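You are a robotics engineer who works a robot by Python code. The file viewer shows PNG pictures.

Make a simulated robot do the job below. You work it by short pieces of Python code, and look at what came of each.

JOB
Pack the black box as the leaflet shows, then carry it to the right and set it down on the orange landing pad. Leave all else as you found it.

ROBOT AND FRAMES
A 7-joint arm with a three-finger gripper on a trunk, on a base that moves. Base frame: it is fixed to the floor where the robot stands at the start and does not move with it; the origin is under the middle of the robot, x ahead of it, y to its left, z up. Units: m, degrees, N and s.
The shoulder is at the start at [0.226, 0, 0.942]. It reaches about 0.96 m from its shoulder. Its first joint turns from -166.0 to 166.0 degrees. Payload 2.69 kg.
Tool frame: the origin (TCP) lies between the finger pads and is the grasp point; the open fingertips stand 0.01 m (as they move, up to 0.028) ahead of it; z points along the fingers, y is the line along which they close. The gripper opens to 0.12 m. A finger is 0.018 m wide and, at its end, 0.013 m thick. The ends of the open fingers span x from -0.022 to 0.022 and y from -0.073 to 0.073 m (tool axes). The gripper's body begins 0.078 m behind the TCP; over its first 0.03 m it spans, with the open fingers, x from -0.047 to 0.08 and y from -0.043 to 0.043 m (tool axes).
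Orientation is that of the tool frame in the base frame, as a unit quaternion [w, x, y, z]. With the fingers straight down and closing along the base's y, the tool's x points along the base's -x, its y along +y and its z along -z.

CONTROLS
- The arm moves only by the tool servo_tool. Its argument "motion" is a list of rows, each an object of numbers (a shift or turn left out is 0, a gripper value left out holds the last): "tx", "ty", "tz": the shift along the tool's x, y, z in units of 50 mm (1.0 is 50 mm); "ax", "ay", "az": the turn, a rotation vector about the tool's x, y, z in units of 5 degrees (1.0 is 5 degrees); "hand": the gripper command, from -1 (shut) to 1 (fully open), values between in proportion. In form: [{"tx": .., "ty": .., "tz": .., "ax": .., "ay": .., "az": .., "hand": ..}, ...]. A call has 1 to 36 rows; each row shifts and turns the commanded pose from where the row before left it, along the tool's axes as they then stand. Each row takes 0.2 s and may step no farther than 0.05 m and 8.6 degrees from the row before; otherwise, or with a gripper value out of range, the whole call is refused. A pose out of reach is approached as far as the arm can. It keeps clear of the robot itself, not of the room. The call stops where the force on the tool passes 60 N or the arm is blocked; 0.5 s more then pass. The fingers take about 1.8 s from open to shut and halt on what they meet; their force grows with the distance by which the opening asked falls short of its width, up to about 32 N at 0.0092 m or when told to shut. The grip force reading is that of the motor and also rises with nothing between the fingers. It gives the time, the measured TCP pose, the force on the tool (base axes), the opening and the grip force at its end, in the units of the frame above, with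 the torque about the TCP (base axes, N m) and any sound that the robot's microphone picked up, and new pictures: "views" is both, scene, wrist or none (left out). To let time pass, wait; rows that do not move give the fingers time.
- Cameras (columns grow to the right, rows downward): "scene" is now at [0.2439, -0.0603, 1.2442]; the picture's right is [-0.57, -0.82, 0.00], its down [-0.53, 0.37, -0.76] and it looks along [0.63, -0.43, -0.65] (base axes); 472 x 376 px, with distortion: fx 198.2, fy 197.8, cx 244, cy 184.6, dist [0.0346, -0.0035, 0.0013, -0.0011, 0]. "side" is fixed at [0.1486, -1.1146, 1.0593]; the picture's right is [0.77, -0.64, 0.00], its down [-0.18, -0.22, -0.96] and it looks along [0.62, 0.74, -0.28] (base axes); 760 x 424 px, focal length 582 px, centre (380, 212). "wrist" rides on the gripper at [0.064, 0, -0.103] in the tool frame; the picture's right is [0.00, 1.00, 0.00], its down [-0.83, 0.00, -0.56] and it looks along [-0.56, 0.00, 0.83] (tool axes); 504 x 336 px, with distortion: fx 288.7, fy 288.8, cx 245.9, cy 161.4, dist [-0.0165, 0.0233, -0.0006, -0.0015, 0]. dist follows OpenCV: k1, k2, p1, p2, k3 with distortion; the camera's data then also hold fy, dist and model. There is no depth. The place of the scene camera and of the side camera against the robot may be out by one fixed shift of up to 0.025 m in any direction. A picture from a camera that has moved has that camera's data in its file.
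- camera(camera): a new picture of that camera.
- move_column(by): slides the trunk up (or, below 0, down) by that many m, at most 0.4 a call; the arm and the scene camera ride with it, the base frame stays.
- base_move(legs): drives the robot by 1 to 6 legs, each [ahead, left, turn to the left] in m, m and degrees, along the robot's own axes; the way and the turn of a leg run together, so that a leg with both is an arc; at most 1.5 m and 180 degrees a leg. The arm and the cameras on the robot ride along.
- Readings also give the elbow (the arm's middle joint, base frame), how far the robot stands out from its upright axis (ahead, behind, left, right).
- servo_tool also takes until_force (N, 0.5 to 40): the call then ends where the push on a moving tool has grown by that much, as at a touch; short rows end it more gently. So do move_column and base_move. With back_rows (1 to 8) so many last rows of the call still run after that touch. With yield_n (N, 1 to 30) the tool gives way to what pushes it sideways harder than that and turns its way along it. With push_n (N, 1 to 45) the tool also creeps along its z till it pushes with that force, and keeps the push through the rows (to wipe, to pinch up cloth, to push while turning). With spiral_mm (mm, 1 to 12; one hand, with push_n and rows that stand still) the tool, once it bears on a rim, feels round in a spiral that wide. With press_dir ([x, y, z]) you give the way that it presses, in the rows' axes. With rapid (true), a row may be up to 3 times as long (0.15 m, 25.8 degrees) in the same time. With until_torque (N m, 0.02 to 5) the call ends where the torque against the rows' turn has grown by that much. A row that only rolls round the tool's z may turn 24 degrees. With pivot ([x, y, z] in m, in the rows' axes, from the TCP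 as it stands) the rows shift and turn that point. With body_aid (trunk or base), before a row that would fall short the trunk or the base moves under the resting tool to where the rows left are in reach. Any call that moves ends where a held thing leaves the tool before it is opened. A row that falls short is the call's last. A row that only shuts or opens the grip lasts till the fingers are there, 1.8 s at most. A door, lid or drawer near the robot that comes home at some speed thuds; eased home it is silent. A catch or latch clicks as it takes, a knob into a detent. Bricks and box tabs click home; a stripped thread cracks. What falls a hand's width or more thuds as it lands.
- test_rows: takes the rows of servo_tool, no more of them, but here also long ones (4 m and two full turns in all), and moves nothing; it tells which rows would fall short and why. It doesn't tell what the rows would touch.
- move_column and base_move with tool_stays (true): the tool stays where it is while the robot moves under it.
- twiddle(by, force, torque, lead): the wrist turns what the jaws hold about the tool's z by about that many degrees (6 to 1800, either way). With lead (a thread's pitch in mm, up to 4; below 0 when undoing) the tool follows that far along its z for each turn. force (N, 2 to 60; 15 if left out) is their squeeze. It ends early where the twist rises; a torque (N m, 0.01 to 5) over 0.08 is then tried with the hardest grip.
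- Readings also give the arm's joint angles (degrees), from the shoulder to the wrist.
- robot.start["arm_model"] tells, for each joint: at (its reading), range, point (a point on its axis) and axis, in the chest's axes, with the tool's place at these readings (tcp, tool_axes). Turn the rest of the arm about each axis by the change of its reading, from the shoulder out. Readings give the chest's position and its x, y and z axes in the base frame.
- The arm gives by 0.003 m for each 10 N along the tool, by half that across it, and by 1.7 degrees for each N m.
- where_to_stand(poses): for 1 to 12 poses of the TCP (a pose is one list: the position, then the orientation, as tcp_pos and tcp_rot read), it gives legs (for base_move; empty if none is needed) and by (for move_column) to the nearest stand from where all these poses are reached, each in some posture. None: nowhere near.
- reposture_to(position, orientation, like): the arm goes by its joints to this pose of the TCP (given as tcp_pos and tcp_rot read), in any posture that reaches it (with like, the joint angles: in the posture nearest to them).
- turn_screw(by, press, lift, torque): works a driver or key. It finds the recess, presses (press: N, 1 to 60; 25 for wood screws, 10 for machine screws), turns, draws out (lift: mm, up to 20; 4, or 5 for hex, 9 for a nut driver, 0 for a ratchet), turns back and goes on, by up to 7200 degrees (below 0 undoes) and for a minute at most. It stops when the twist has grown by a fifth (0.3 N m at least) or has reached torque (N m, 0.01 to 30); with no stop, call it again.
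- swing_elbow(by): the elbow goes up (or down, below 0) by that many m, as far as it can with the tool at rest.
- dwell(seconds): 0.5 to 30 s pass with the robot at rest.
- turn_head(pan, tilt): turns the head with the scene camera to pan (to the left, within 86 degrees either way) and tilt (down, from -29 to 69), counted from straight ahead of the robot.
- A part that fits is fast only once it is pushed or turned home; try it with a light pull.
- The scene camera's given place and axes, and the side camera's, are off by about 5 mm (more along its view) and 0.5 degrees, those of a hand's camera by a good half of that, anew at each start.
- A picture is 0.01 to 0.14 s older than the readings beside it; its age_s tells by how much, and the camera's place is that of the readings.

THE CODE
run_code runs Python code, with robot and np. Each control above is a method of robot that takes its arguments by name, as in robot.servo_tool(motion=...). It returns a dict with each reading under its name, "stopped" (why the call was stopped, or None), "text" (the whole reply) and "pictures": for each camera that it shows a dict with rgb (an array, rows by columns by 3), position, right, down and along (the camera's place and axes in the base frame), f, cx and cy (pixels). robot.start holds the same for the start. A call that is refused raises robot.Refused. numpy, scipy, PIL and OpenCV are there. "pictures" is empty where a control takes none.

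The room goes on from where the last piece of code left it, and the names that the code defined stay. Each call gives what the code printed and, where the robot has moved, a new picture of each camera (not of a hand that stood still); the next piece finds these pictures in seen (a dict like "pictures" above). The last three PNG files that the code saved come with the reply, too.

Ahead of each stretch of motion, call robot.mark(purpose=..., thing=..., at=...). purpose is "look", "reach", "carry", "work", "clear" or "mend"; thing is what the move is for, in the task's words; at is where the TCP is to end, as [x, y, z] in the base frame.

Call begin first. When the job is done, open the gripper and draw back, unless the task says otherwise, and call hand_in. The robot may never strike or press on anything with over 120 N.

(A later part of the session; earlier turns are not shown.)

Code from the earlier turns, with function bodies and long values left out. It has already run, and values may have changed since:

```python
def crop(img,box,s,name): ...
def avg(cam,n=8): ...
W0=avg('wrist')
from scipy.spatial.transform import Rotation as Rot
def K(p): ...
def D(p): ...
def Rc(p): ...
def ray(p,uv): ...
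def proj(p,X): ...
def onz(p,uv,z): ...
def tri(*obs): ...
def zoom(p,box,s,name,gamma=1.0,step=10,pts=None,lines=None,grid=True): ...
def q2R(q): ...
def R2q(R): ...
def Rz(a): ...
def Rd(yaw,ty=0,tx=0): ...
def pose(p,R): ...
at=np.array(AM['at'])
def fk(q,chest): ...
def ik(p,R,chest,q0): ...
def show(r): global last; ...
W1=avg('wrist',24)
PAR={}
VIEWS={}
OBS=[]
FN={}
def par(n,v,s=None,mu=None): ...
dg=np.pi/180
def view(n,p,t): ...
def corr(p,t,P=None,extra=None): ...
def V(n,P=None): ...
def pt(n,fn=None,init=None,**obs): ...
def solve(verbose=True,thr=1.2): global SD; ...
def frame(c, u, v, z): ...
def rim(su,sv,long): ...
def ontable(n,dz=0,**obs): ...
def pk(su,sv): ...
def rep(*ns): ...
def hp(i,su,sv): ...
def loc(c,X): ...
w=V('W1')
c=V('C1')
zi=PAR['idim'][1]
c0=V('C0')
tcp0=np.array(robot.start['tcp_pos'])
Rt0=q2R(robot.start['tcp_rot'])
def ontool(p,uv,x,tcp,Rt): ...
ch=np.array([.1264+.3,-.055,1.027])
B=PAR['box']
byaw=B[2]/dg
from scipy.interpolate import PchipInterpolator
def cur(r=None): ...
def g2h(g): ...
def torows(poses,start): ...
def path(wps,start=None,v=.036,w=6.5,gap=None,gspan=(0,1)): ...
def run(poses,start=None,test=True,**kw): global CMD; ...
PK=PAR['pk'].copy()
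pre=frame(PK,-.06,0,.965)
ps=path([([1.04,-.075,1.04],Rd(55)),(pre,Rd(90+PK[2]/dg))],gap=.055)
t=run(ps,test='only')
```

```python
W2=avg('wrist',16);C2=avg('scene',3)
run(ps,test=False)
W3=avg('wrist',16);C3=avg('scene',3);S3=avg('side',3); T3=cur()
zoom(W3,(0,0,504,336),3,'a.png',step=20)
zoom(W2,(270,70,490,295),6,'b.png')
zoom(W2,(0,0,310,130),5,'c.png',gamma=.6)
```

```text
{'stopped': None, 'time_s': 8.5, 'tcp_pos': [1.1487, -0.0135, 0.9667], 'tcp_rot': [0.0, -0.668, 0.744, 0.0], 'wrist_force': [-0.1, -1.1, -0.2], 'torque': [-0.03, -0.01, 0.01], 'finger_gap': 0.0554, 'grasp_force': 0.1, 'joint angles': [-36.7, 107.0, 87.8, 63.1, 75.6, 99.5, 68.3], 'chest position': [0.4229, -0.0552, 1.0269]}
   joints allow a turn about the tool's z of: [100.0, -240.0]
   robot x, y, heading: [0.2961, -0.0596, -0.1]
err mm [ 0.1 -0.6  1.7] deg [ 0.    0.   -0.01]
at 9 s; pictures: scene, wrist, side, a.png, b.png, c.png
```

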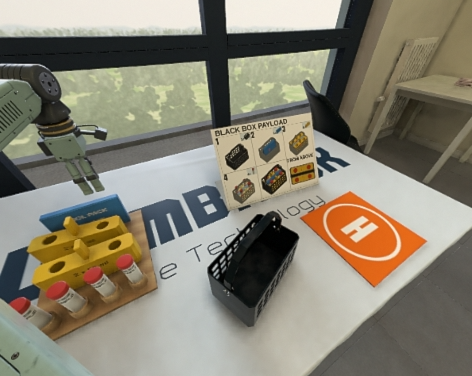

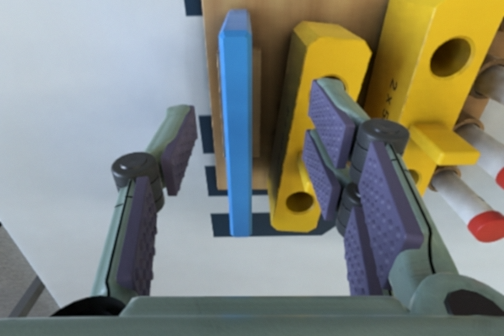

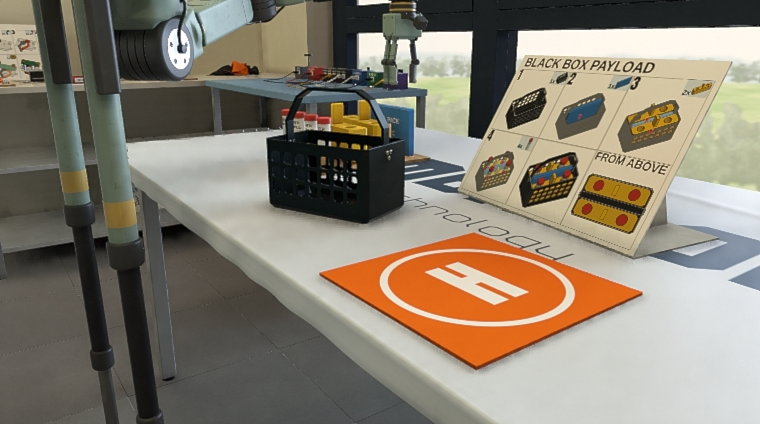

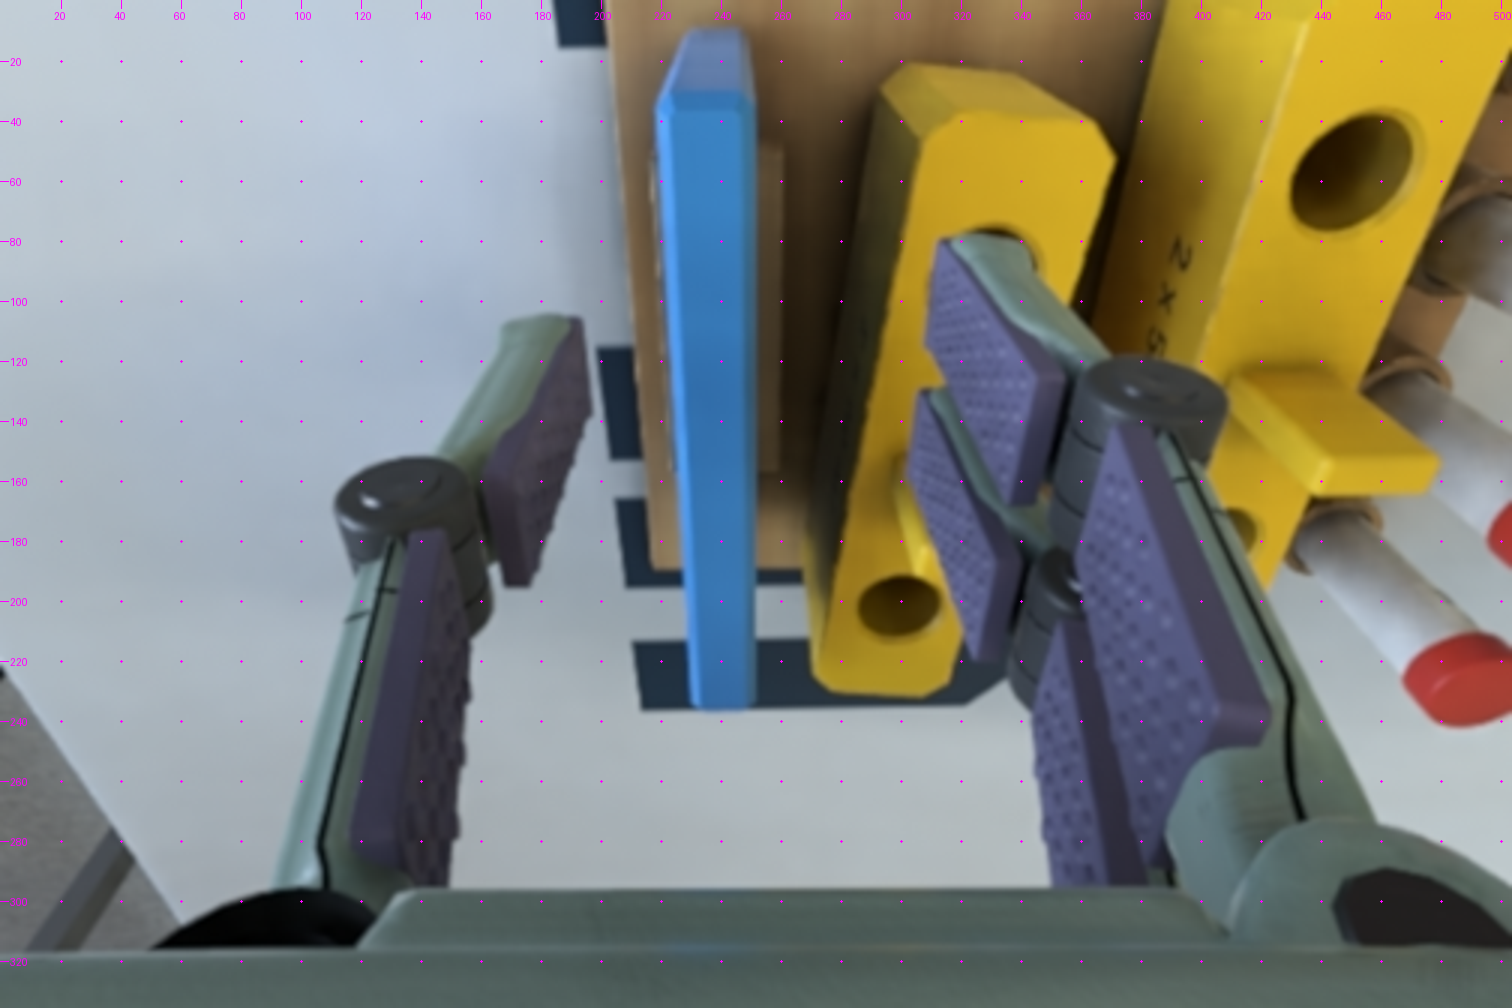

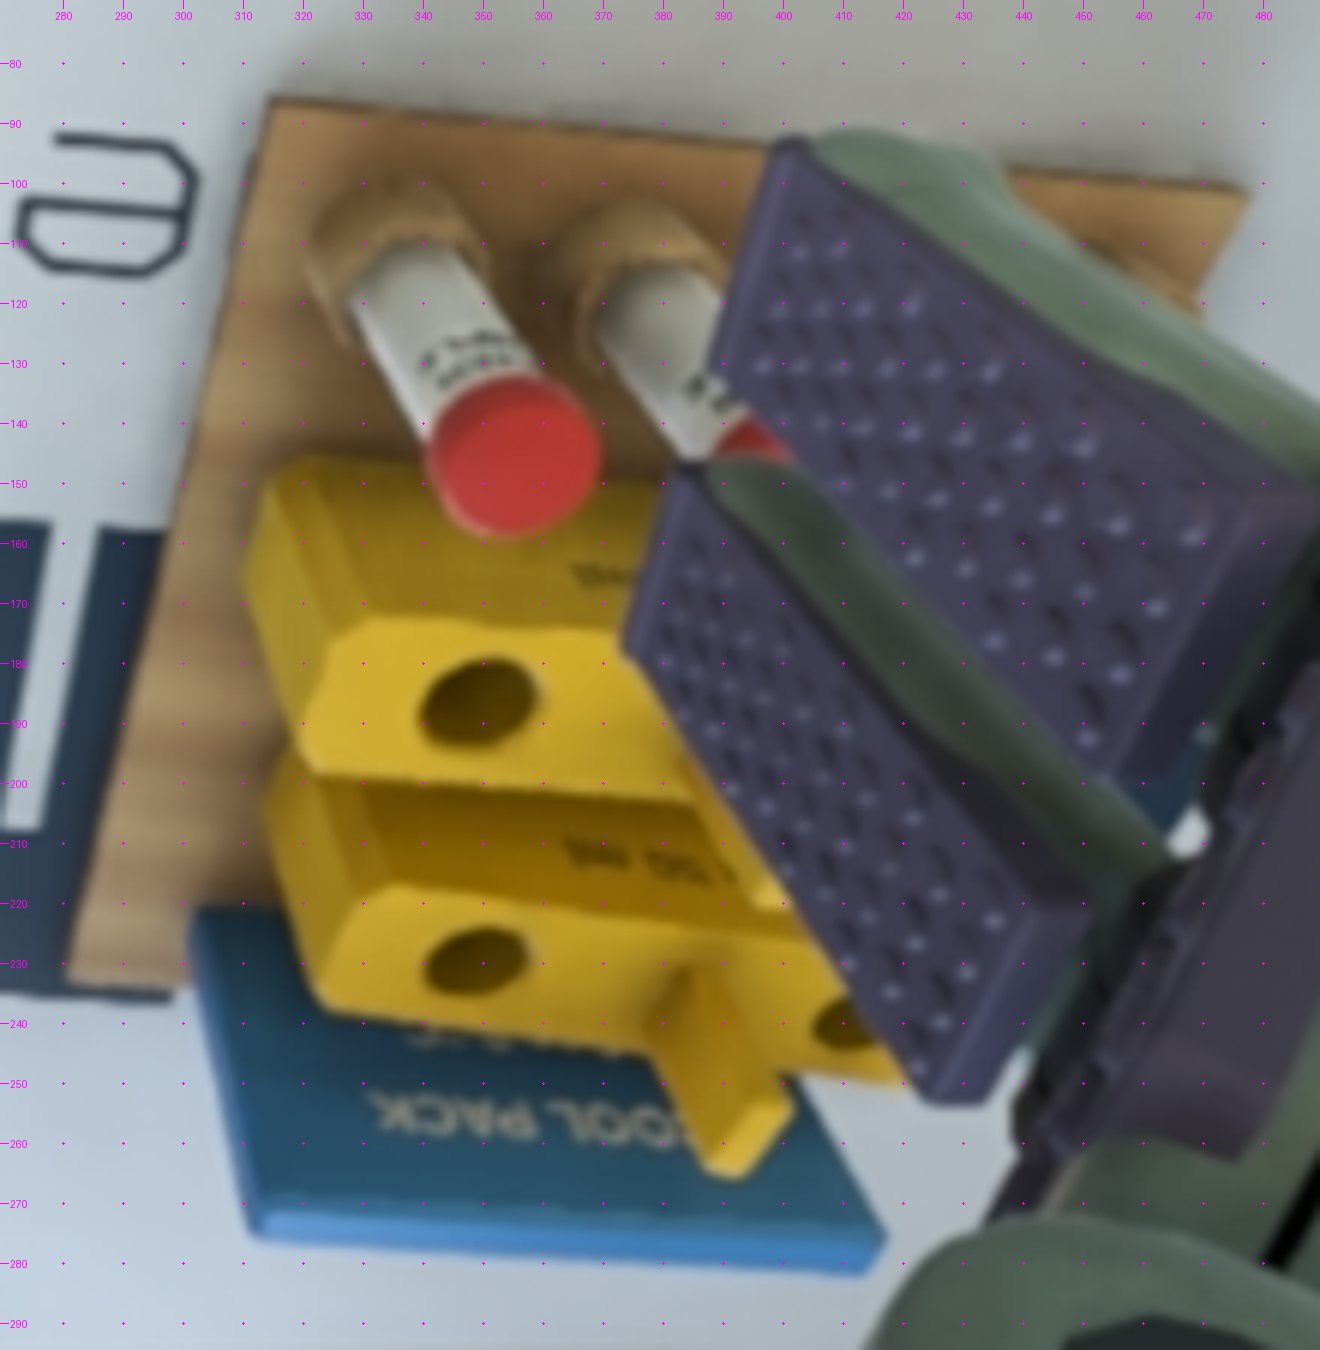

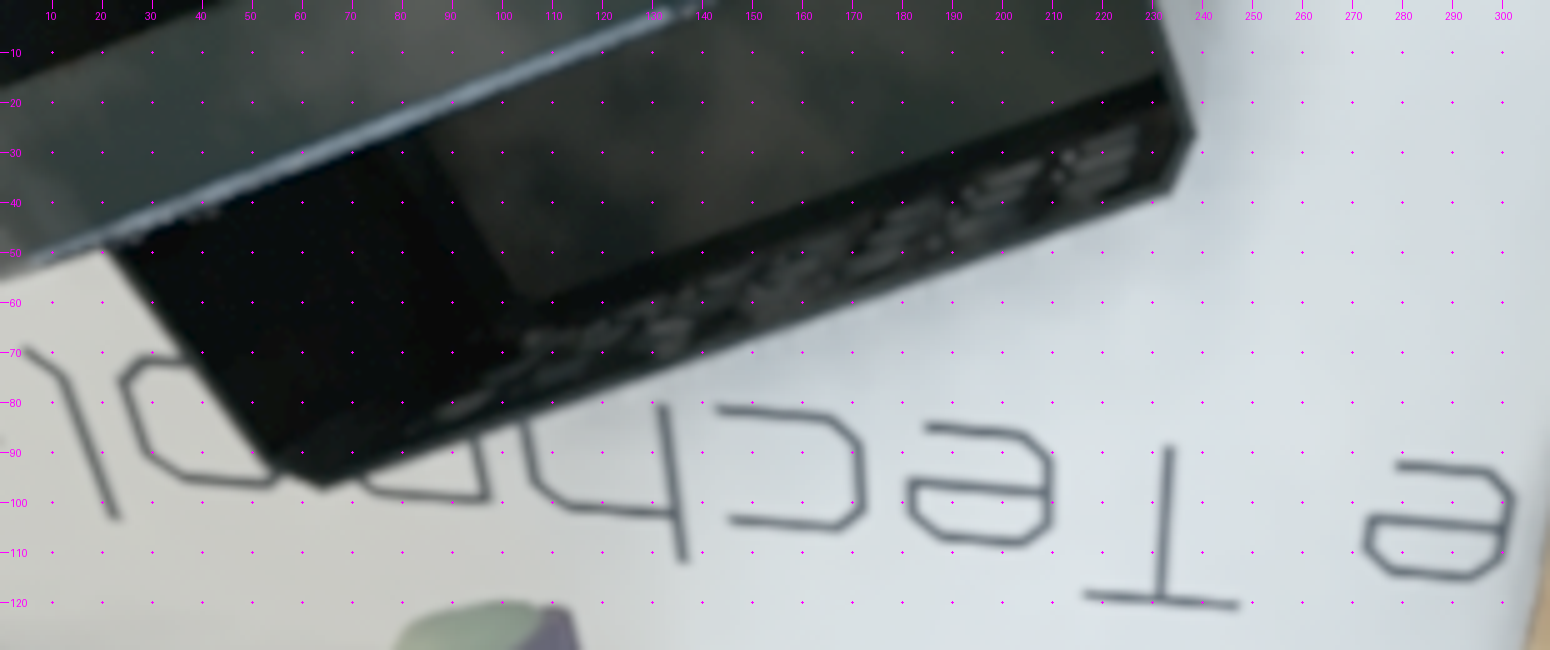

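```python
view('W2',W2,'wrist');view('W3',W3,'wrist');view('C2',C2,'scene')
pt('FLe',W2=(238.8,26.5)); pt('FLl',W2=(233.5,38.3)); pt('FRl',rim(-1,1,1),W2=(64.5,97.6)); pt('FRe',W2=(53.5,93,1))
pt('Tb',W2=(233.5,88.8));pt('Tl',W2=(247.3,120.8));pt('Tr',W2=(216.2,118.3));pt('Tj',W2=(231.6,119.5));pt('ee',W2=(278.6,92.5))
pt('brdNR',W2=(314.2,86.3));pt('brdNL',W2=(478.3,101.5));pt('brdFR',W2=(280.2,232.7))
pt('cap4',W2=(356,147.2));pt('hAR',W2=(349.2,186.6),W3=(450.5,57.2));pt('hBR',W2=(349,229.7));pt('hBL',W3=(299.3,201.7));pt('tabB',W2=(394.3,259))
pt('tabA',W3=(457,158.5,1));pt('cap1',W3=(492,229,1.5))
pt('brdFL',lambda P:P['brdNL']+P['brdFR']-P['brdNR'],W3=(216.8,189))
# pack: top face corners (inside the chamfer)
OBS[:]=[o for o in OBS if o[0] not in('pNR','pFR','pNL','pFL')]
par('pch',[.0025],[.001])
def pkt(su,sv): return lambda P:frame(P['pk'],su*(P['pdim'][0]-P['pch'][0]),sv*(P['pdim'][1]-P['pch'][0]),P['pdim'][2])
def pks(su,sv): return lambda P:frame(P['pk'],su*(P['pdim'][0]-P['pch'][0]),sv*(P['pdim'][1]),P['pdim'][2]-P['pch'][0])
def pke(su,sv): return lambda P:frame(P['pk'],su*(P['pdim'][0]),sv*(P['pdim'][1]-P['pch'][0]),P['pdim'][2]-P['pch'][0])
zoom(W3,(205,0,275,60),14,'a.png',step=5); zoom(W3,(205,175,335,245),10,'b.png',step=5); zoom(W3,(280,10,490,175),6,'c.png')
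```

```text
at 9 s; pictures: a.png, b.png, c.png
```

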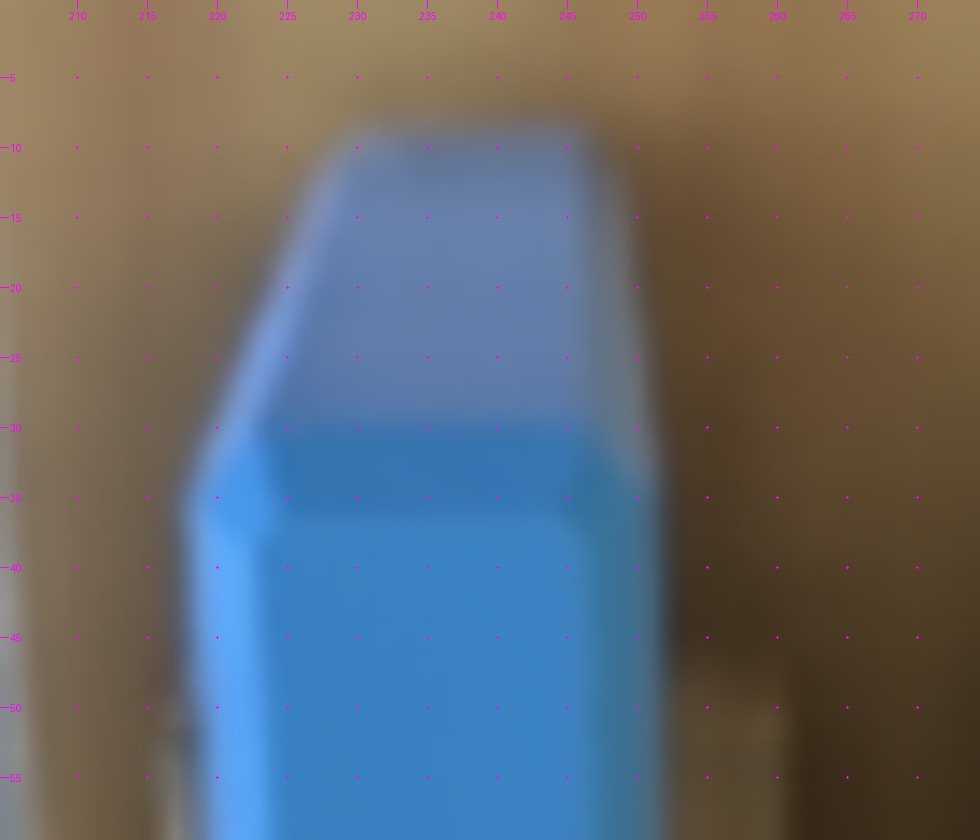

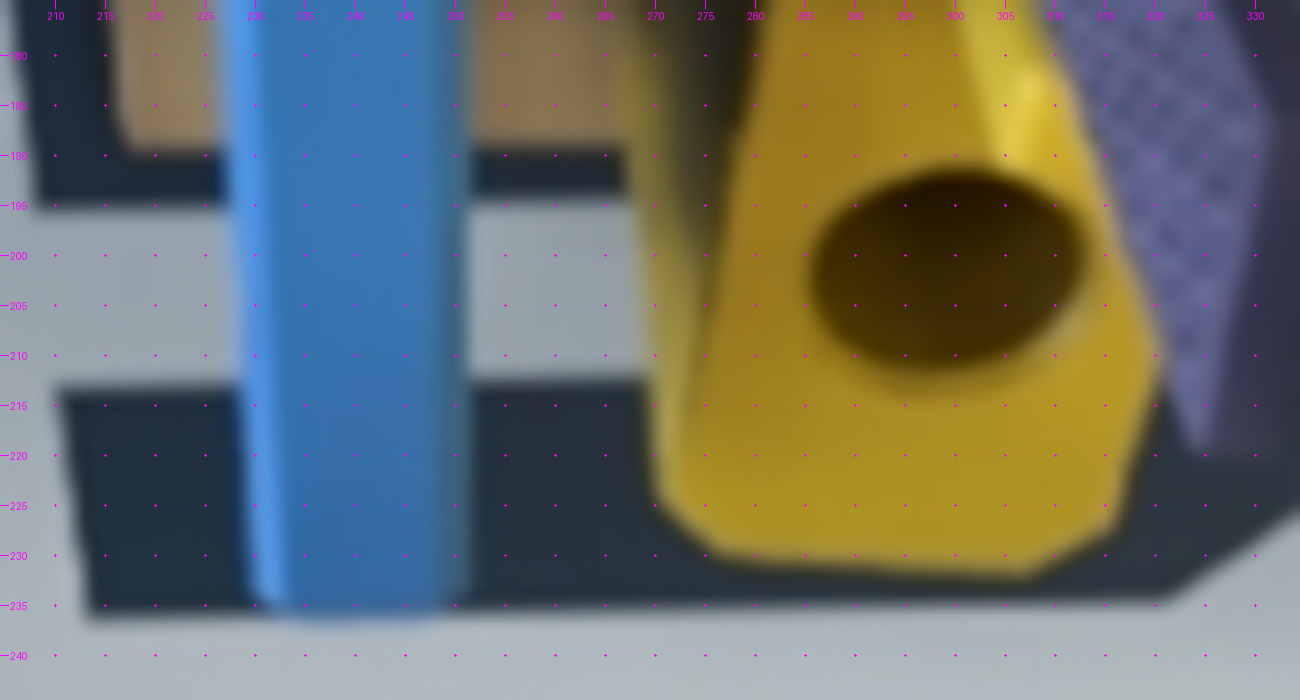

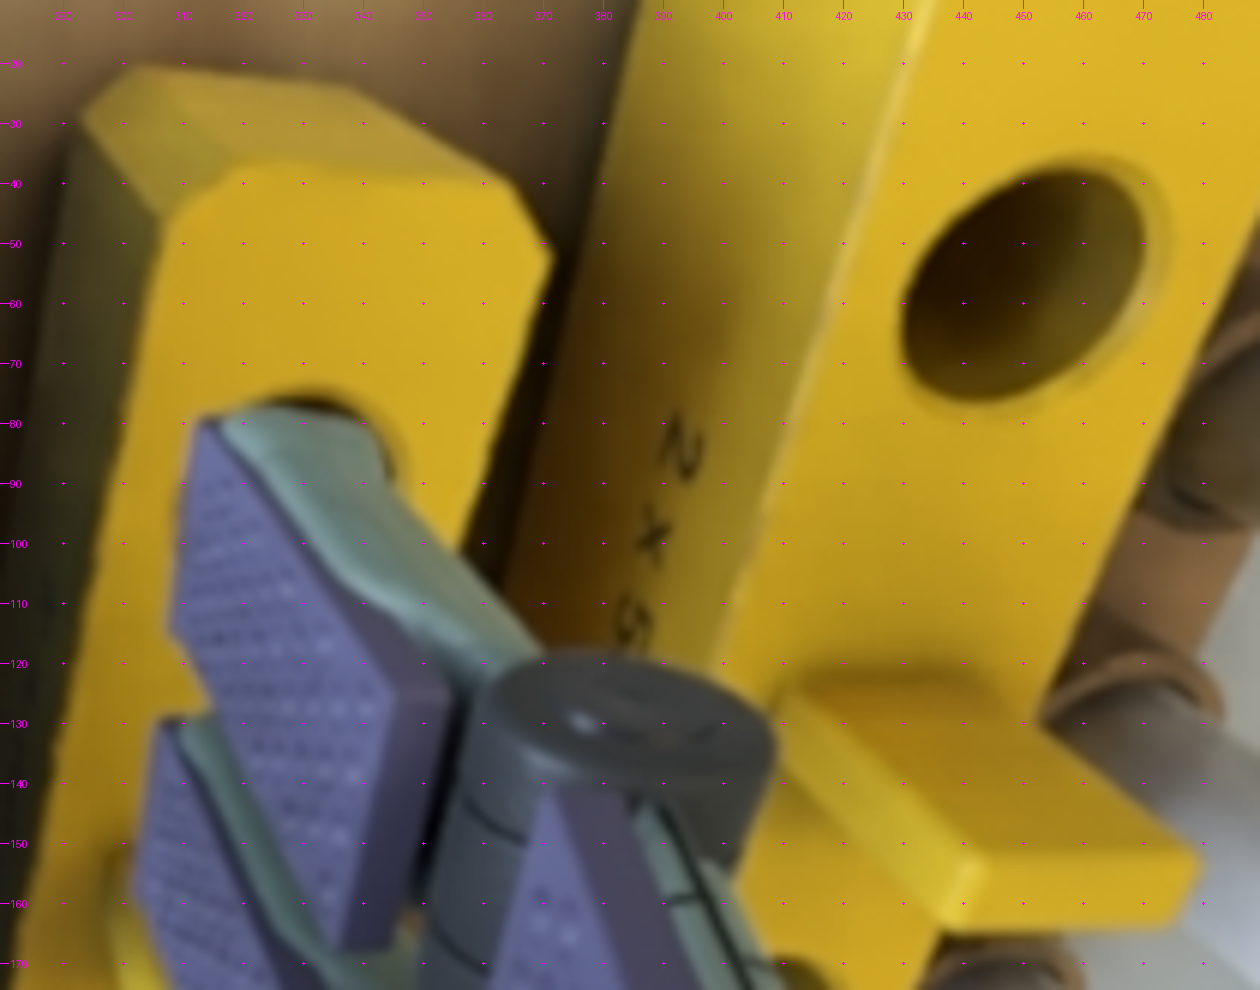

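```python
pt('ptFR',pkt(-1,1),W3=(223,36.3)); pt('ptNR',pkt(-1,-1),W3=(246.3,36.5))
pt('peFR',pke(-1,1),W3=(223,29.7)); pt('peNR',pke(-1,-1),W3=(246.5,29.7))
pt('psFR',pks(-1,1),W3=(217.7,35.3),W2=(311,275.7,1),S=(413.3,109,1),C1=(111,176.6,1)); pt('psNR',pks(-1,-1),W3=(251.6,35.3),C0=(110.3,131.5,1),C1=(112,179.5,1),S=(406.3,109.5,1))
pt('psFL',pks(1,1),W3=(229.4,234.3),W2=(413.5,281.7,1),C1=(42.7,194,1)); pt('psNL',pks(1,-1),W3=(251.1,234),W2=(416.3,274,1),C0=(49.3,142.8,1),C1=(41.5,197.5,1))
pt('ptFL',pkt(1,1),W3=(232.8,236.8,.7)); pt('ptNL',pkt(1,-1),W3=(247.8,236.6,.7))
par('ish',[.102,.0245,.008],[.01,.01,.01])
def ic(k,su,sv,long):
    def f(P):
        a,b,c=P['ish']; return frame(P['i'+k],su*(a-c*long),sv*(b-c*(1-long)),P['idim'][1])
    return f
pt('B_FRl',ic('B',-1,1,1),W3=(306.3,45.5,1),W2=(324,238.3,1),W1=(314.5,276,1))
pt('B_FRe',ic('B',-1,1,0),W3=(320,36.5,1),W2=(322,233.7,1),W1=(312.7,272.7,1))
pt('B_NRe',ic('B',-1,-1,0),W3=(364.7,39.7),W2=(327.5,220,1),W1=(318.3,261,1))
pt('B_NRl',ic('B',-1,-1,1),W3=(371.8,52),W2=(333.5,216.7,1),W1=(323,259,1))
pt('B_FLl',ic('B',1,1,1),W3=(270.5,224.5,1),W1=(406,286.3,1))
pt('B_FLe',ic('B',1,1,0),W3=(276,230.2),W1=(410.5,285,1))
pt('B_NLe',ic('B',1,-1,0),W3=(307.5,232.2),W1=(420,274,1))
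pt('B_NLl',ic('B',1,-1,1),W3=(316,227.5))
pt('A_NRl',ic('A',-1,-1,1),W2=(331,172.2),W1=(319,224.6)); pt('A_NRe',ic('A',-1,-1,0),W2=(324.3,175.8,1),W1=(313.7,227.5,1))
pt('A_FRl',ic('A',-1,1,1),W2=(322,198.2,1),W1=(312.3,244.3,1)); pt('A_FLe',ic('A',1,1,0),W1=(420.8,249.7,1))
pt('hAR',W3=(451.6,57.3));pt('hBL',W3=(299.5,202.6));pt('tabA',W3=(459.5,158,.7))
par('ztip',[.009,.025],[.002,.002]); par('fw',[.0085],[.001])
for vn,T,g,iz,uvs in [('W0',(tcp0,Rt0),.1196,0,[(113.5,121),(122.5,156),(398,93),(387.3,132),(382,147),(372.7,178)]),('W3',T3,.0554,1,[(193.3,105),(196.8,137),(312,79.5),(307.3,115),(305.7,129.5),(301.5,158.5)])]:
    par('g'+vn,[g],[.002])
    for i,(xc,sx,sy) in enumerate([(0,1,-1),(0,-1,-1),(.013,1,1),(.013,-1,1),(-.013,1,1),(-.013,-1,1)]):
        pt('tip%s%d'%(vn,i),lambda P,T=T,xc=xc,sx=sx,sy=sy,iz=iz,vn=vn:T[0]+T[1]@np.array([xc+sx*P['fw'][0],sy*P['g'+vn][0]/2,P['ztip'][iz]]),**{vn:uvs[i]+(1,)})
solve()
rep('cam_wrist','v_W0','v_W1','v_W2','v_W3','ztip','fw','gW0','gW3','zt','box','bdim','hd','iA','iB','idim','ish','pk','pdim','pch','cap1','cap2','cap3','cap4','brdNR','brdNL','brdFR')
for W,T in [(W0,(tcp0,Rt0)),(W3,T3)]: print(T[1].T@(W['position']-T[0]), Rc(W)@T[1])
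print(CMD[1].T@(W3['position']-CMD[0]))
```

```text
W1 rms 0.41 [('A_FLe', [np.float64(1.5), np.float64(-1.3)])]
W0 rms 0.33 []
S rms 0.39 []
C1 rms 0.28 []
C0 rms 0.48 [('thumb', [np.float64(-1.3), np.float64(-2.1)])]
W2 rms 0.44 [('psFL', [np.float64(-1.7), np.float64(-0.4)]), ('B_NRl', [np.float64(1.3), np.float64(0.0)])]
W3 rms 0.35 []
cam_wrist [-0.0038  0.0006 -0.0017  0.0027 -0.0018 -0.0042] +- [0.0005 0.0008 0.0012 0.0018 0.0018 0.0017]
v_W0 [ 0.0003 -0.0012  0.     -0.0003 -0.0002 -0.0007] +- [0.0005 0.0007 0.0006 0.0012 0.0012 0.0013]
v_W1 [-0.0001  0.0009  0.0012 -0.0001  0.0004  0.0005] +- [0.0005 0.0006 0.0007 0.0011 0.0011 0.0011]
v_W2 [-0.      0.     -0.0015  0.0004 -0.0005 -0.0005] +- [0.0005 0.0006 0.0007 0.0012 0.0011 0.0011]
v_W3 [-0.0004  0.0002  0.      0.0002  0.0001  0.0004] +- [0.0005 0.0006 0.0006 0.0013 0.0013 0.0013]
ztip [0.0078 0.0259] +- [0.0013 0.0014]
fw [0.0089] +- [0.0002]
gW0 [0.1196] +- [0.0012]
gW3 [0.0558] +- [0.0007]
zt [0.7512] +- [0.0016]
box [ 0.7457 -0.2871  0.3176] +- [0.0009 0.0007 0.002 ]
bdim [0.1079 0.0653 0.0084 0.8752] +- [0.0004 0.0003 0.0002 0.0012]
hd [0.0085 0.051  0.9609 0.0784 0.9459 0.104  0.9018] +- [0.0004 0.0007 0.0013 0.0007 0.0013 0.0007 0.0014]
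iA [ 0.9985  0.0559 -0.0984] +- [0.0006 0.0006 0.0058]
iB [ 1.0977  0.0738 -0.1966] +- [0.0004 0.0007 0.0027]
idim [0.0601 0.8438 0.8934] +- [0.0003 0.0013 0.0013]
ish [0.1033 0.0254 0.0078] +- [0.0003 0.0003 0.0003]
pk [ 1.1637  0.0479 -0.0982] +- [0.0003 0.0009 0.0024]
pdim [0.0947 0.0107 0.8788] +- [0.0005 0.0002 0.0016]
pch [0.0033] +- [0.0002]
cap1 [0.9227 0.1637 0.8723] +- [0.0013 0.0012 0.0017]
cap2 [0.9173 0.1012 0.8742] +- [0.003  0.0019 0.0024]
cap3 [0.9095 0.0392 0.8737] +- [0.0022 0.0015 0.0023]
cap4 [ 0.9043 -0.022   0.8739] +- [0.0015 0.001  0.0021]
brdNR [ 0.8673 -0.0556  0.758 ] +- [0.0014 0.0008 0.002 ]
brdNL [0.8911 0.2021 0.7599] +- [0.0013 0.0013 0.0019]
brdFR [ 1.1871 -0.0852  0.7576] +- [0.0016 0.0012 0.0021]
[ 0.0628 -0.     -0.1038] [[ 0.0065  1.     -0.0002]
 [-0.8299  0.0053 -0.5579]
 [-0.5579  0.0038  0.8299]]
[ 0.0639  0.0011 -0.1031] [[ 0.0036  1.     -0.0002]
 [-0.832   0.0028 -0.5548]
 [-0.5548  0.0022  0.832 ]]
[ 0.0645  0.001  -0.1048]
at 9 s; pictures: none, as the robot has not moved
```

```python
th=33.8*dg; MC=np.array([[0,1,0],[-np.cos(th),0,-np.sin(th)],[-np.sin(th),0,np.cos(th)]]); MP=np.array([.0637,.0003,-.1033])
TOOL={}
def wview(n,p,T,cmd=None):
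    R=T[1]; est=[T[0],np.array(p['position'])-R@MP]+([] if cmd is None else [cmd])
    t=np.mean(est,0); q=dict(p); q['position']=t+R@MP; q['right'],q['down'],q['along']=MC@R.T
    TOOL[n]=(t,R); VIEWS[n]=(q,'wrist'); par('v_'+n,[0]*6,[.0005]*3+[.05*dg]*3)
Rs=q2R([0,.001,1,0])
wview('W0',W0,(tcp0,Rt0)); wview('W1',W1,(np.array([.6772,-.1573,1.0746]),Rs)); wview('W2',W2,(np.array([.7842,-.1575,1.0749]),Rs)); wview('W3',W3,T3)
for n in ('C0','C1','C2'): par('v_'+n,[0]*6,[.0007]*3+[.15*dg]*3)
for vn,iz in (('W0',0),('W3',1)):
    for i,(xc,sx,sy) in enumerate([(0,1,-1),(0,-1,-1),(.013,1,1),(.013,-1,1),(-.013,1,1),(-.013,-1,1)]):
        FN['tip%s%d'%(vn,i)]=lambda P,T=TOOL[vn],xc=xc,sx=sx,sy=sy,iz=iz,vn=vn:T[0]+T[1]@(MC.T@P['v_'+vn][:3]+np.array([xc+sx*P['fw'][0],sy*P['g'+vn][0]/2,P['ztip'][iz]]))
solve()
rep('cam_wrist','v_W0','v_W1','v_W2','v_W3','ztip','zt','box','bdim','hd','iA','iB','idim','ish','pk','pdim','pch')
w=V('W3');T=TOOL['W3']
for n,uv,x in [('th knuckle',(134.5,165.5),.0105),('th kn out',(111,169),.0105),('th kn in',(158,163),.0105),('f knuckle',(384,127.5),.0235),('f kn out',(409,133),.0235),('f kn in',(360,123),.0235),('th tip out',(166.5,109),.006),('th dist out',(145,151),.006),('th prox out',(118,190),.006),('th prox out2',(91,295),.006),('th pad top',(161,156),.009),('f pad top',(345,125),.022),('f prox pad',(371,141),.022),('f prox pad2',(406,235),.022),('f prox out',(403,155),.018),('f prox out2',(458,273),.018),('f base',(471,305),.0235)]:
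    print(n,ontool(w,uv,x,*T))
zoom(C3,(40,100,130,205),10,'a.png',gamma=.8); zoom(S3,(365,0,440,100),10,'b.png',gamma=.8)
```

```text
W1 rms 0.42 [('A_FLe', [np.float64(1.6), np.float64(-1.4)])]
W0 rms 0.34 []
S rms 0.38 []
C1 rms 0.29 []
C0 rms 0.47 [('thumb', [np.float64(-1.2), np.float64(-2.1)])]
W2 rms 0.44 [('psFL', [np.float64(-1.6), np.float64(-0.4)]), ('B_NRl', [np.float64(1.2), np.float64(0.1)])]
W3 rms 0.34 []
cam_wrist [-0.0037  0.0006 -0.0019  0.0027 -0.0058  0.001 ] +- [0.0003 0.0007 0.0011 0.0017 0.0017 0.0016]
v_W0 [ 0.0002 -0.0001  0.0001  0.0002 -0.     -0.0003] +- [0.0004 0.0005 0.0005 0.0008 0.0007 0.0008]
v_W1 [-0.      0.0006  0.0004  0.0001 -0.0002  0.0009] +- [0.0004 0.0004 0.0004 0.0008 0.0007 0.0009]
v_W2 [-0.0003 -0.0002 -0.0008 -0.0001  0.0003 -0.0003] +- [0.0004 0.0004 0.0005 0.0008 0.0008 0.0008]
v_W3 [ 0.0001 -0.      0.0002 -0.0002 -0.0001 -0.0001] +- [0.0005 0.0005 0.0005 0.0008 0.0008 0.0008]
ztip [0.008  0.0255] +- [0.0011 0.0012]
zt [0.7506] +- [0.0015]
box [ 0.7461 -0.2868  0.3175] +- [0.0008 0.0007 0.002 ]
bdim [0.1078 0.0654 0.0084 0.8749] +- [0.0004 0.0003 0.0002 0.0012]
hd [0.0085 0.051  0.9607 0.0784 0.9456 0.104  0.9016] +- [0.0004 0.0007 0.0013 0.0007 0.0013 0.0007 0.0014]
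iA [ 0.9981  0.0556 -0.0978] +- [0.0006 0.0006 0.0058]
iB [ 1.0971  0.0736 -0.194 ] +- [0.0006 0.0007 0.0027]
idim [0.0601 0.8443 0.8938] +- [0.0003 0.0013 0.0013]
ish [0.1031 0.0253 0.0078] +- [0.0003 0.0003 0.0003]
pk [ 1.1631  0.0479 -0.0956] +- [0.0006 0.0009 0.0023]
pdim [0.0945 0.0106 0.8793] +- [0.0005 0.0002 0.0015]
pch [0.0033] +- [0.0002]
th knuckle [ 0.0105 -0.039  -0.0277]
th kn out [ 0.0105 -0.0459 -0.0297]
th kn in [ 0.0105 -0.0317 -0.0263]
f knuckle [ 0.0235  0.0398 -0.0258]
f kn out [ 0.0235  0.0459 -0.0293]
f kn in [ 0.0235  0.0334 -0.0227]
th tip out [ 0.006  -0.0416  0.0276]
th dist out [ 0.006  -0.0411 -0.0116]
th prox out [ 0.006  -0.0429 -0.0348]
th prox out2 [ 0.006  -0.036  -0.0698]
th pad top [ 0.009  -0.0326 -0.0197]
f pad top [ 0.022   0.0294 -0.0212]
f prox pad [ 0.022   0.0341 -0.0315]
f prox pad2 [ 0.022   0.0276 -0.0675]
f prox out [ 0.018   0.0442 -0.0329]
f prox out2 [ 0.018   0.0359 -0.073 ]
f base [ 0.0235  0.0298 -0.082 ]
at 9 s; pictures: a.png, b.png
```

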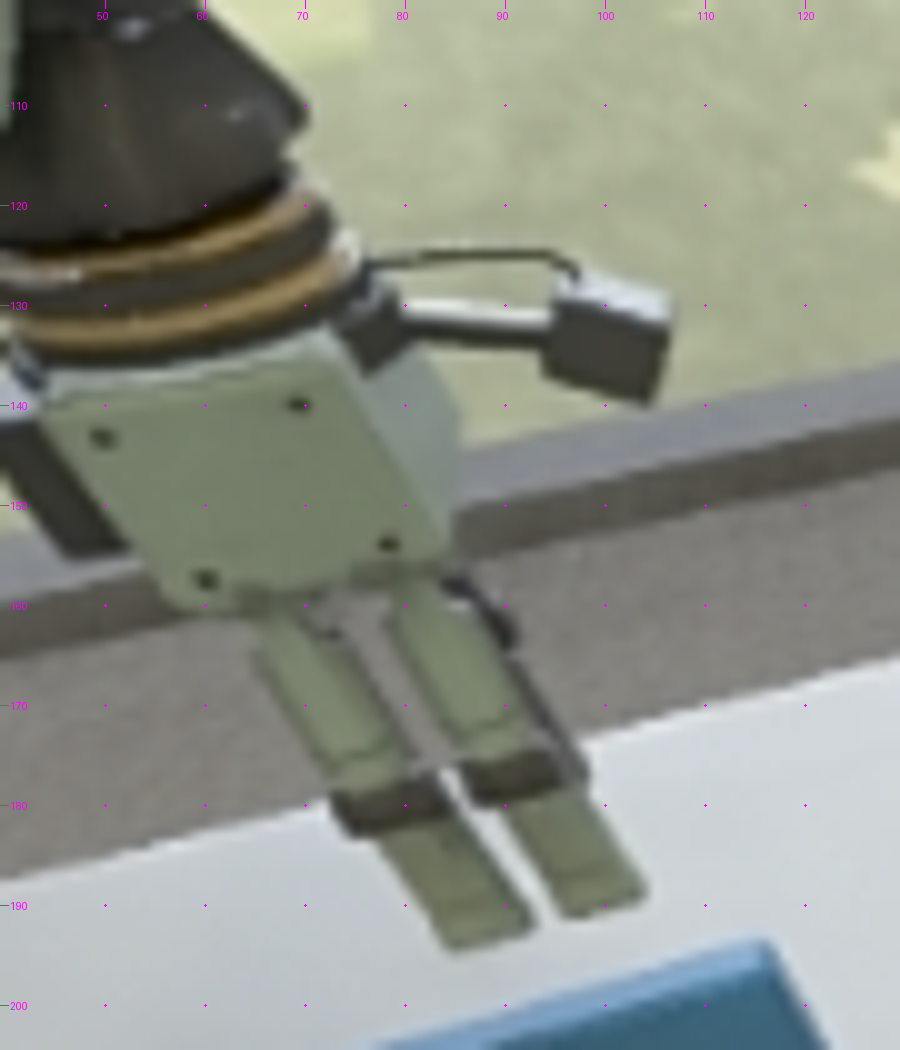

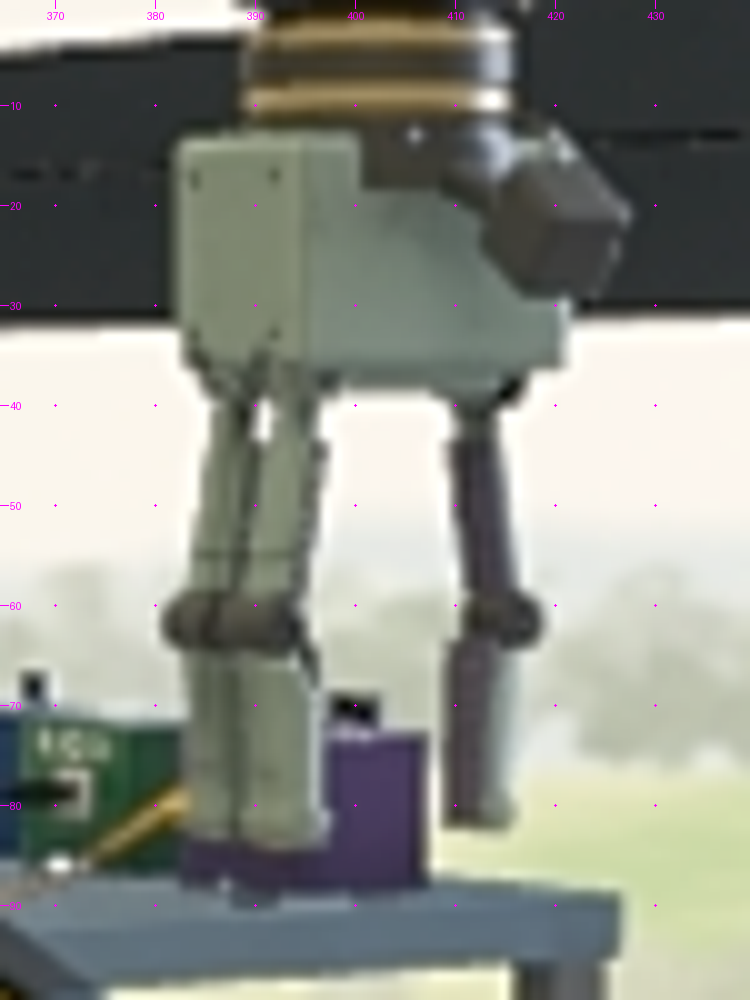

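```python
def kn(g):
    y=g/2+.0115; return y,-.083+np.sqrt(.0565**2-(y-.029)**2)
def ztip(g): return kn(g)[1]+.054
def hand2d(g):
    ky,kz=kn(g); zt=ztip(g); pts=[]
    a=np.linspace(0,2*np.pi,24)
    for s in (1,-1):
        pts+=list(np.c_[s*(ky+.0075*np.cos(a)),kz+.0075*np.sin(a)])
        pts+=list(np.c_[s*(.029+.012*np.cos(a)),-.083+.012*np.sin(a)])
        for A,B_ in [((g/2+.014,zt),(ky+.004,kz)),((g/2,zt),(g/2+.014,zt)),((ky+.0065,kz),(.036,-.083)),((.043,-.078),(.043,-.14)),((0,-.078),(.043,-.078))]:
            pts+=list(np.linspace(A,B_,40)*[s,1])
    return np.array(pts)
def ax2(phi): return np.array([[-np.cos(phi*dg),np.sin(phi*dg)],[-np.sin(phi*dg),-np.cos(phi*dg)]])  # rows: tool y, tool z in (v,z)
def boxd(P,lo,hi): return np.linalg.norm(np.maximum(np.maximum(np.array(lo)-P,P-np.array(hi)),0),axis=1).min()
ZF=.754; PH=.12; PTk=.0105; PC=.0033
def packpt(al,v,h,v0=0,zf=ZF):
    d=np.array([v-(PTk-PC),h]); c,s=np.cos(al*dg),np.sin(al*dg)
    return np.array([v0+PTk-PC+d[0]*c+d[1]*s, zf-d[0]*s+d[1]*c])
def cfg(al,phi,d,slack,v0=0,zf=ZF):
    A=ax2(phi); tp=packpt(al,PTk,PH-d,v0,zf)
    g=max((packpt(al,-PTk,PH-PC,v0,zf)-tp)@A[0],0)+slack
    tcp=tp-np.array([-g/2,ztip(g)])@A
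    P=tcp+hand2d(g)@A
    ov=ztip(g)-(packpt(al,-PTk,PH-PC,v0,zf)-tcp)@A[1]
    return tcp,g,boxd(P,[-.009,.957],[.009,.963]),boxd(P,[.062,.75],[.066,.876]),ov
for d in (.02,.025,.03,.035):
    for al,phi,sl in [(14,14,0),(16,16,0),(18,18,0),(8,24,.003),(0,28,.003),(0,31,.003),(0,34,.003)]:
        r=cfg(al,phi,d,sl); print(d,al,phi,r[0],np.round(np.array(r[1:])*1000,1))
```

```text
0.02 14 14 [0.031 0.879] [21.   1.9  5.5 16.7]
0.02 16 16 [0.0353 0.8781] [21.   6.8  1.  16.7]
0.02 18 18 [0.0396 0.8771] [21.  13.9  0.  16.7]
0.02 8 24 [0.0228 0.8832] [27.8  8.2  9.8 10.3]
0.02 0 28 [0.0104 0.8851] [29.4  0.2 18.4  4.9]
0.02 0 31 [0.0119 0.8851] [29.6  4.9 15.6  3.5]
0.02 0 34 [0.0135 0.8851] [29.7  9.4 12.7  2.1]
0.025 14 14 [0.0297 0.8742] [21.   0.   5.4 21.7]
0.025 16 16 [0.0339 0.8733] [21.   5.1  0.7 21.7]
0.025 18 18 [0.0381 0.8723] [21.  12.3  0.  21.7]
0.025 8 24 [0.0215 0.8786] [29.2  6.6  8.3 15.1]
0.025 0 28 [0.0094 0.8807] [31.7  0.8 14.6  9.3]
0.025 0 31 [0.0109 0.8808] [32.2  5.5 11.7  7.8]
0.025 0 34 [0.0124 0.8809] [32.5 10.   8.9  6.2]
0.03 14 14 [0.0285 0.8693] [21.   0.   5.2 26.7]
0.03 16 16 [0.0325 0.8685] [21.   4.1  0.8 26.7]
0.03 18 18 [0.0365 0.8676] [21.  10.9  0.  26.7]
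0.03 8 24 [0.0202 0.874 ] [30.5  3.7  5.6 19.9]
0.03 0 28 [0.0084 0.8763] [34.1  0.7 11.6 13.7]
0.03 0 31 [0.0098 0.8765] [34.8  4.8  8.7 12.1]
0.03 0 34 [0.0112 0.8767] [35.3 10.5  6.  10.4]
0.035 14 14 [0.0273 0.8645] [21.   0.   4.2 31.7]
0.035 16 16 [0.0312 0.8637] [21.   4.1  0.5 31.7]
0.035 18 18 [0.035  0.8628] [21.  10.8  0.  31.7]
0.035 8 24 [0.0189 0.8693] [31.9  2.3  2.2 24.7]
0.035 0 28 [0.0073 0.8718] [36.4  0.   9.4 18.1]
0.035 0 31 [0.0087 0.8722] [37.3  3.   6.7 16.4]
0.035 0 34 [0.0101 0.8724] [38.1  9.   4.1 14.5]
at 9 s; pictures: none, as the robot has not moved
```

```python
PK=PAR['pk'].copy(); Rg=Rd(90+PK[2]/dg); G=frame(PK,0,0,.885)
robot.mark(purpose='reach',thing='cool pack',at=G.tolist())
ps=path([(frame(PK,-.008,0,.925),Rg),(G,Rg)],start=CMD,v=.028,gap=.04)
run(ps,start=CMD)
W4=avg('wrist',12); wview('W4',W4,cur(),CMD[0])
def packlines(c,z):
    a,b,_=PAR['pdim']; return [[frame(c,su*(a-.0033),sv*b,z-.0033) for su,sv in [(1,1),(1,-1),(-1,-1),(-1,1),(1,1)]]]
zoom(V('W4'),(0,0,504,336),3,'a.png',step=20,lines=packlines(PK,.879))
```

```text
6 rows: every row is in reach
{'stopped': None, 'time_s': 10.2, 'tcp_pos': [1.1635, 0.0487, 0.8872], 'tcp_rot': [0.0, -0.674, 0.739, -0.001], 'wrist_force': [-0.2, -0.6, -0.5], 'torque': [0.05, 0.01, 0.01], 'finger_gap': 0.0401, 'grasp_force': 0.1, 'joint angles': [-40.6, 100.7, 91.4, 61.8, 79.8, 93.7, 73.9], 'chest position': [0.4229, -0.0552, 1.0269]}
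   joints allow a turn about the tool's z of: [90.0, -250.0]
   robot x, y, heading: [0.2961, -0.0596, -0.1]
err mm [0.4 0.8 2.2] deg [ 0.08  0.08 -0.21]
at 10 s; pictures: scene, wrist, side, a.png
```

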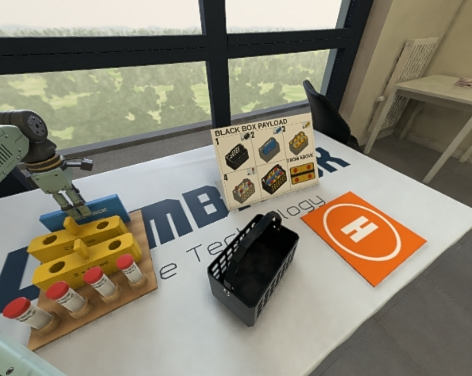

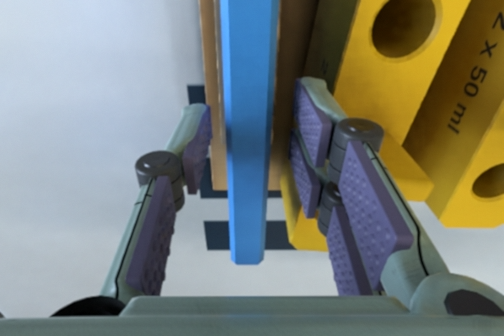

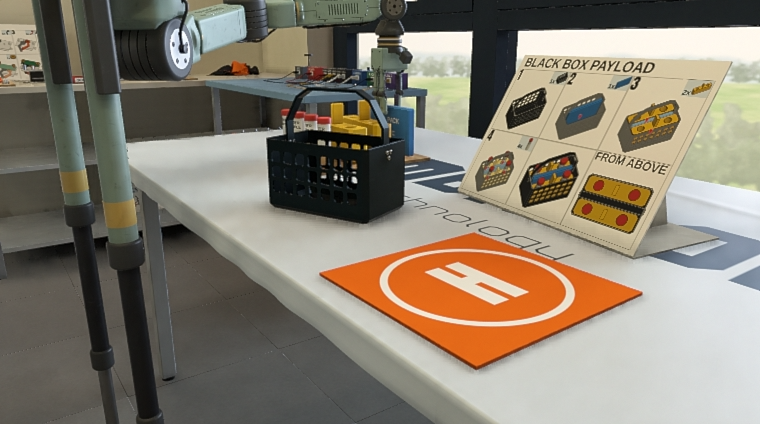

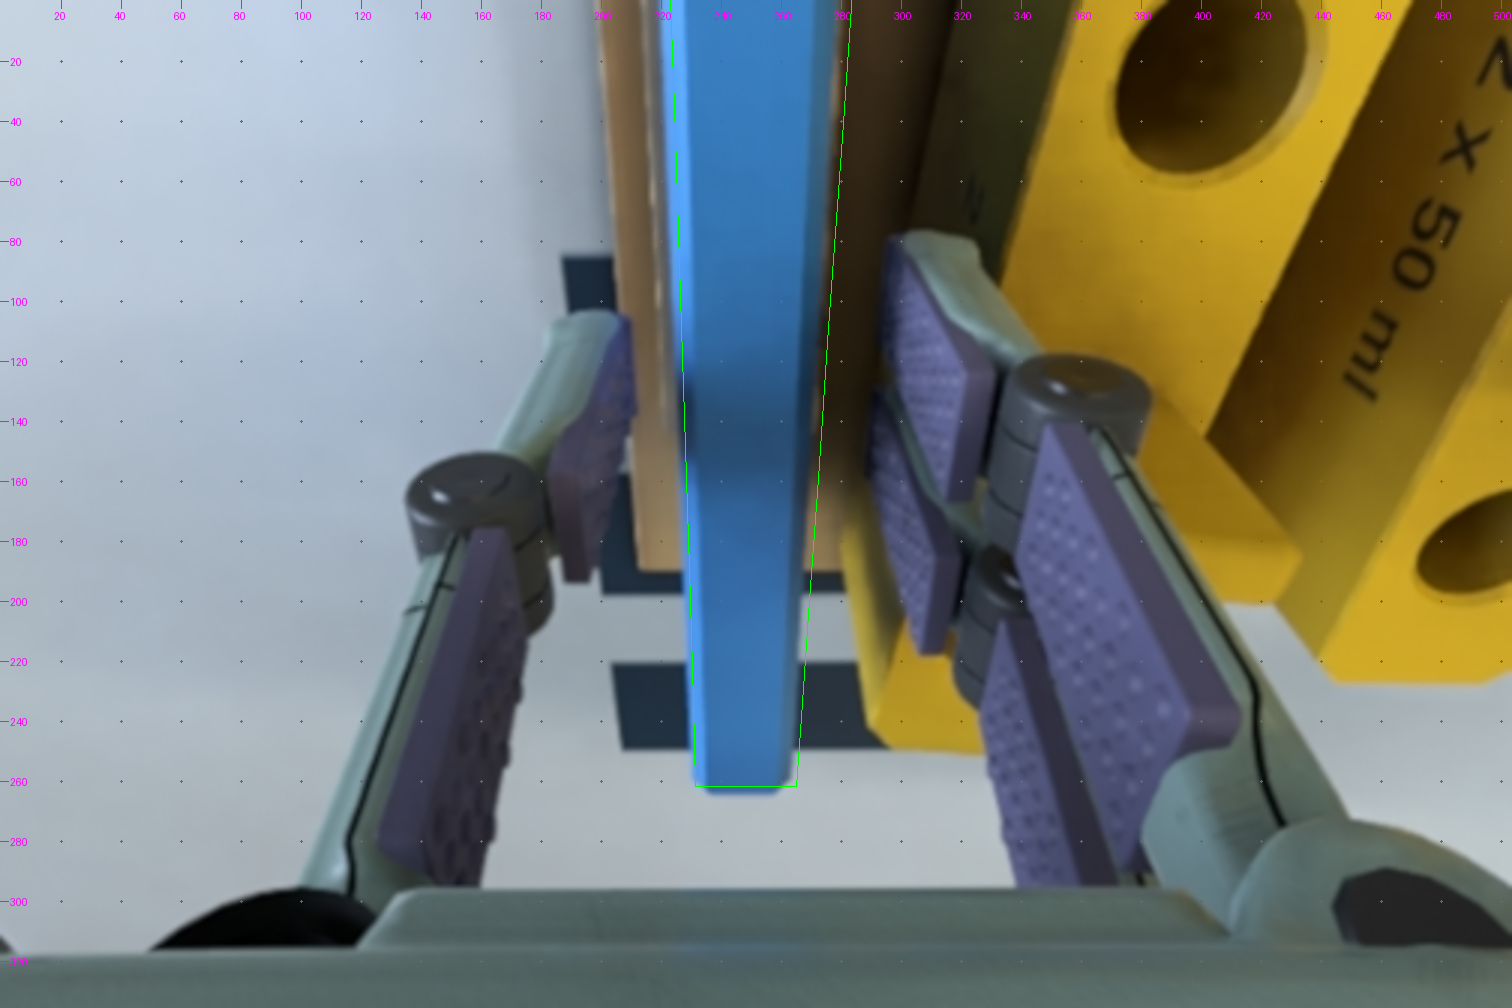

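```python
def rel(T,d=(0,0,0),tool=(0,0,0)): return (T[0]+np.array(d,float)+T[1]@np.array(tool,float),T[1])
T=rel(CMD,tool=(0,-.0008,.0018))
run([T+(-1.,),T+(-1.,),T+(-1.,)],start=CMD,test=False)
W5=avg('wrist',12); wview('W5',W5,cur())
```

```text
{'stopped': None, 'time_s': 10.8, 'tcp_pos': [1.1625, 0.0492, 0.8846], 'tcp_rot': [0.0, -0.674, 0.739, -0.001], 'wrist_force': [-0.2, 0.7, 0.3], 'torque': [0.01, 0.0, -0.03], 'finger_gap': 0.021, 'grasp_force': 15.4, 'joint angles': [-40.6, 100.5, 91.5, 61.8, 80.0, 93.5, 73.9], 'chest position': [0.4229, -0.0552, 1.0269]}
   mean force: [0.31, 0.25, 0.33]
   joints allow a turn about the tool's z of: [90.0, -250.0]
   robot x, y, heading: [0.2961, -0.0595, -0.1]
err mm [-1.4  1.4  1.4] deg [ 0.08  0.08 -0.21]
at 11 s; pictures: scene, wrist, side
```

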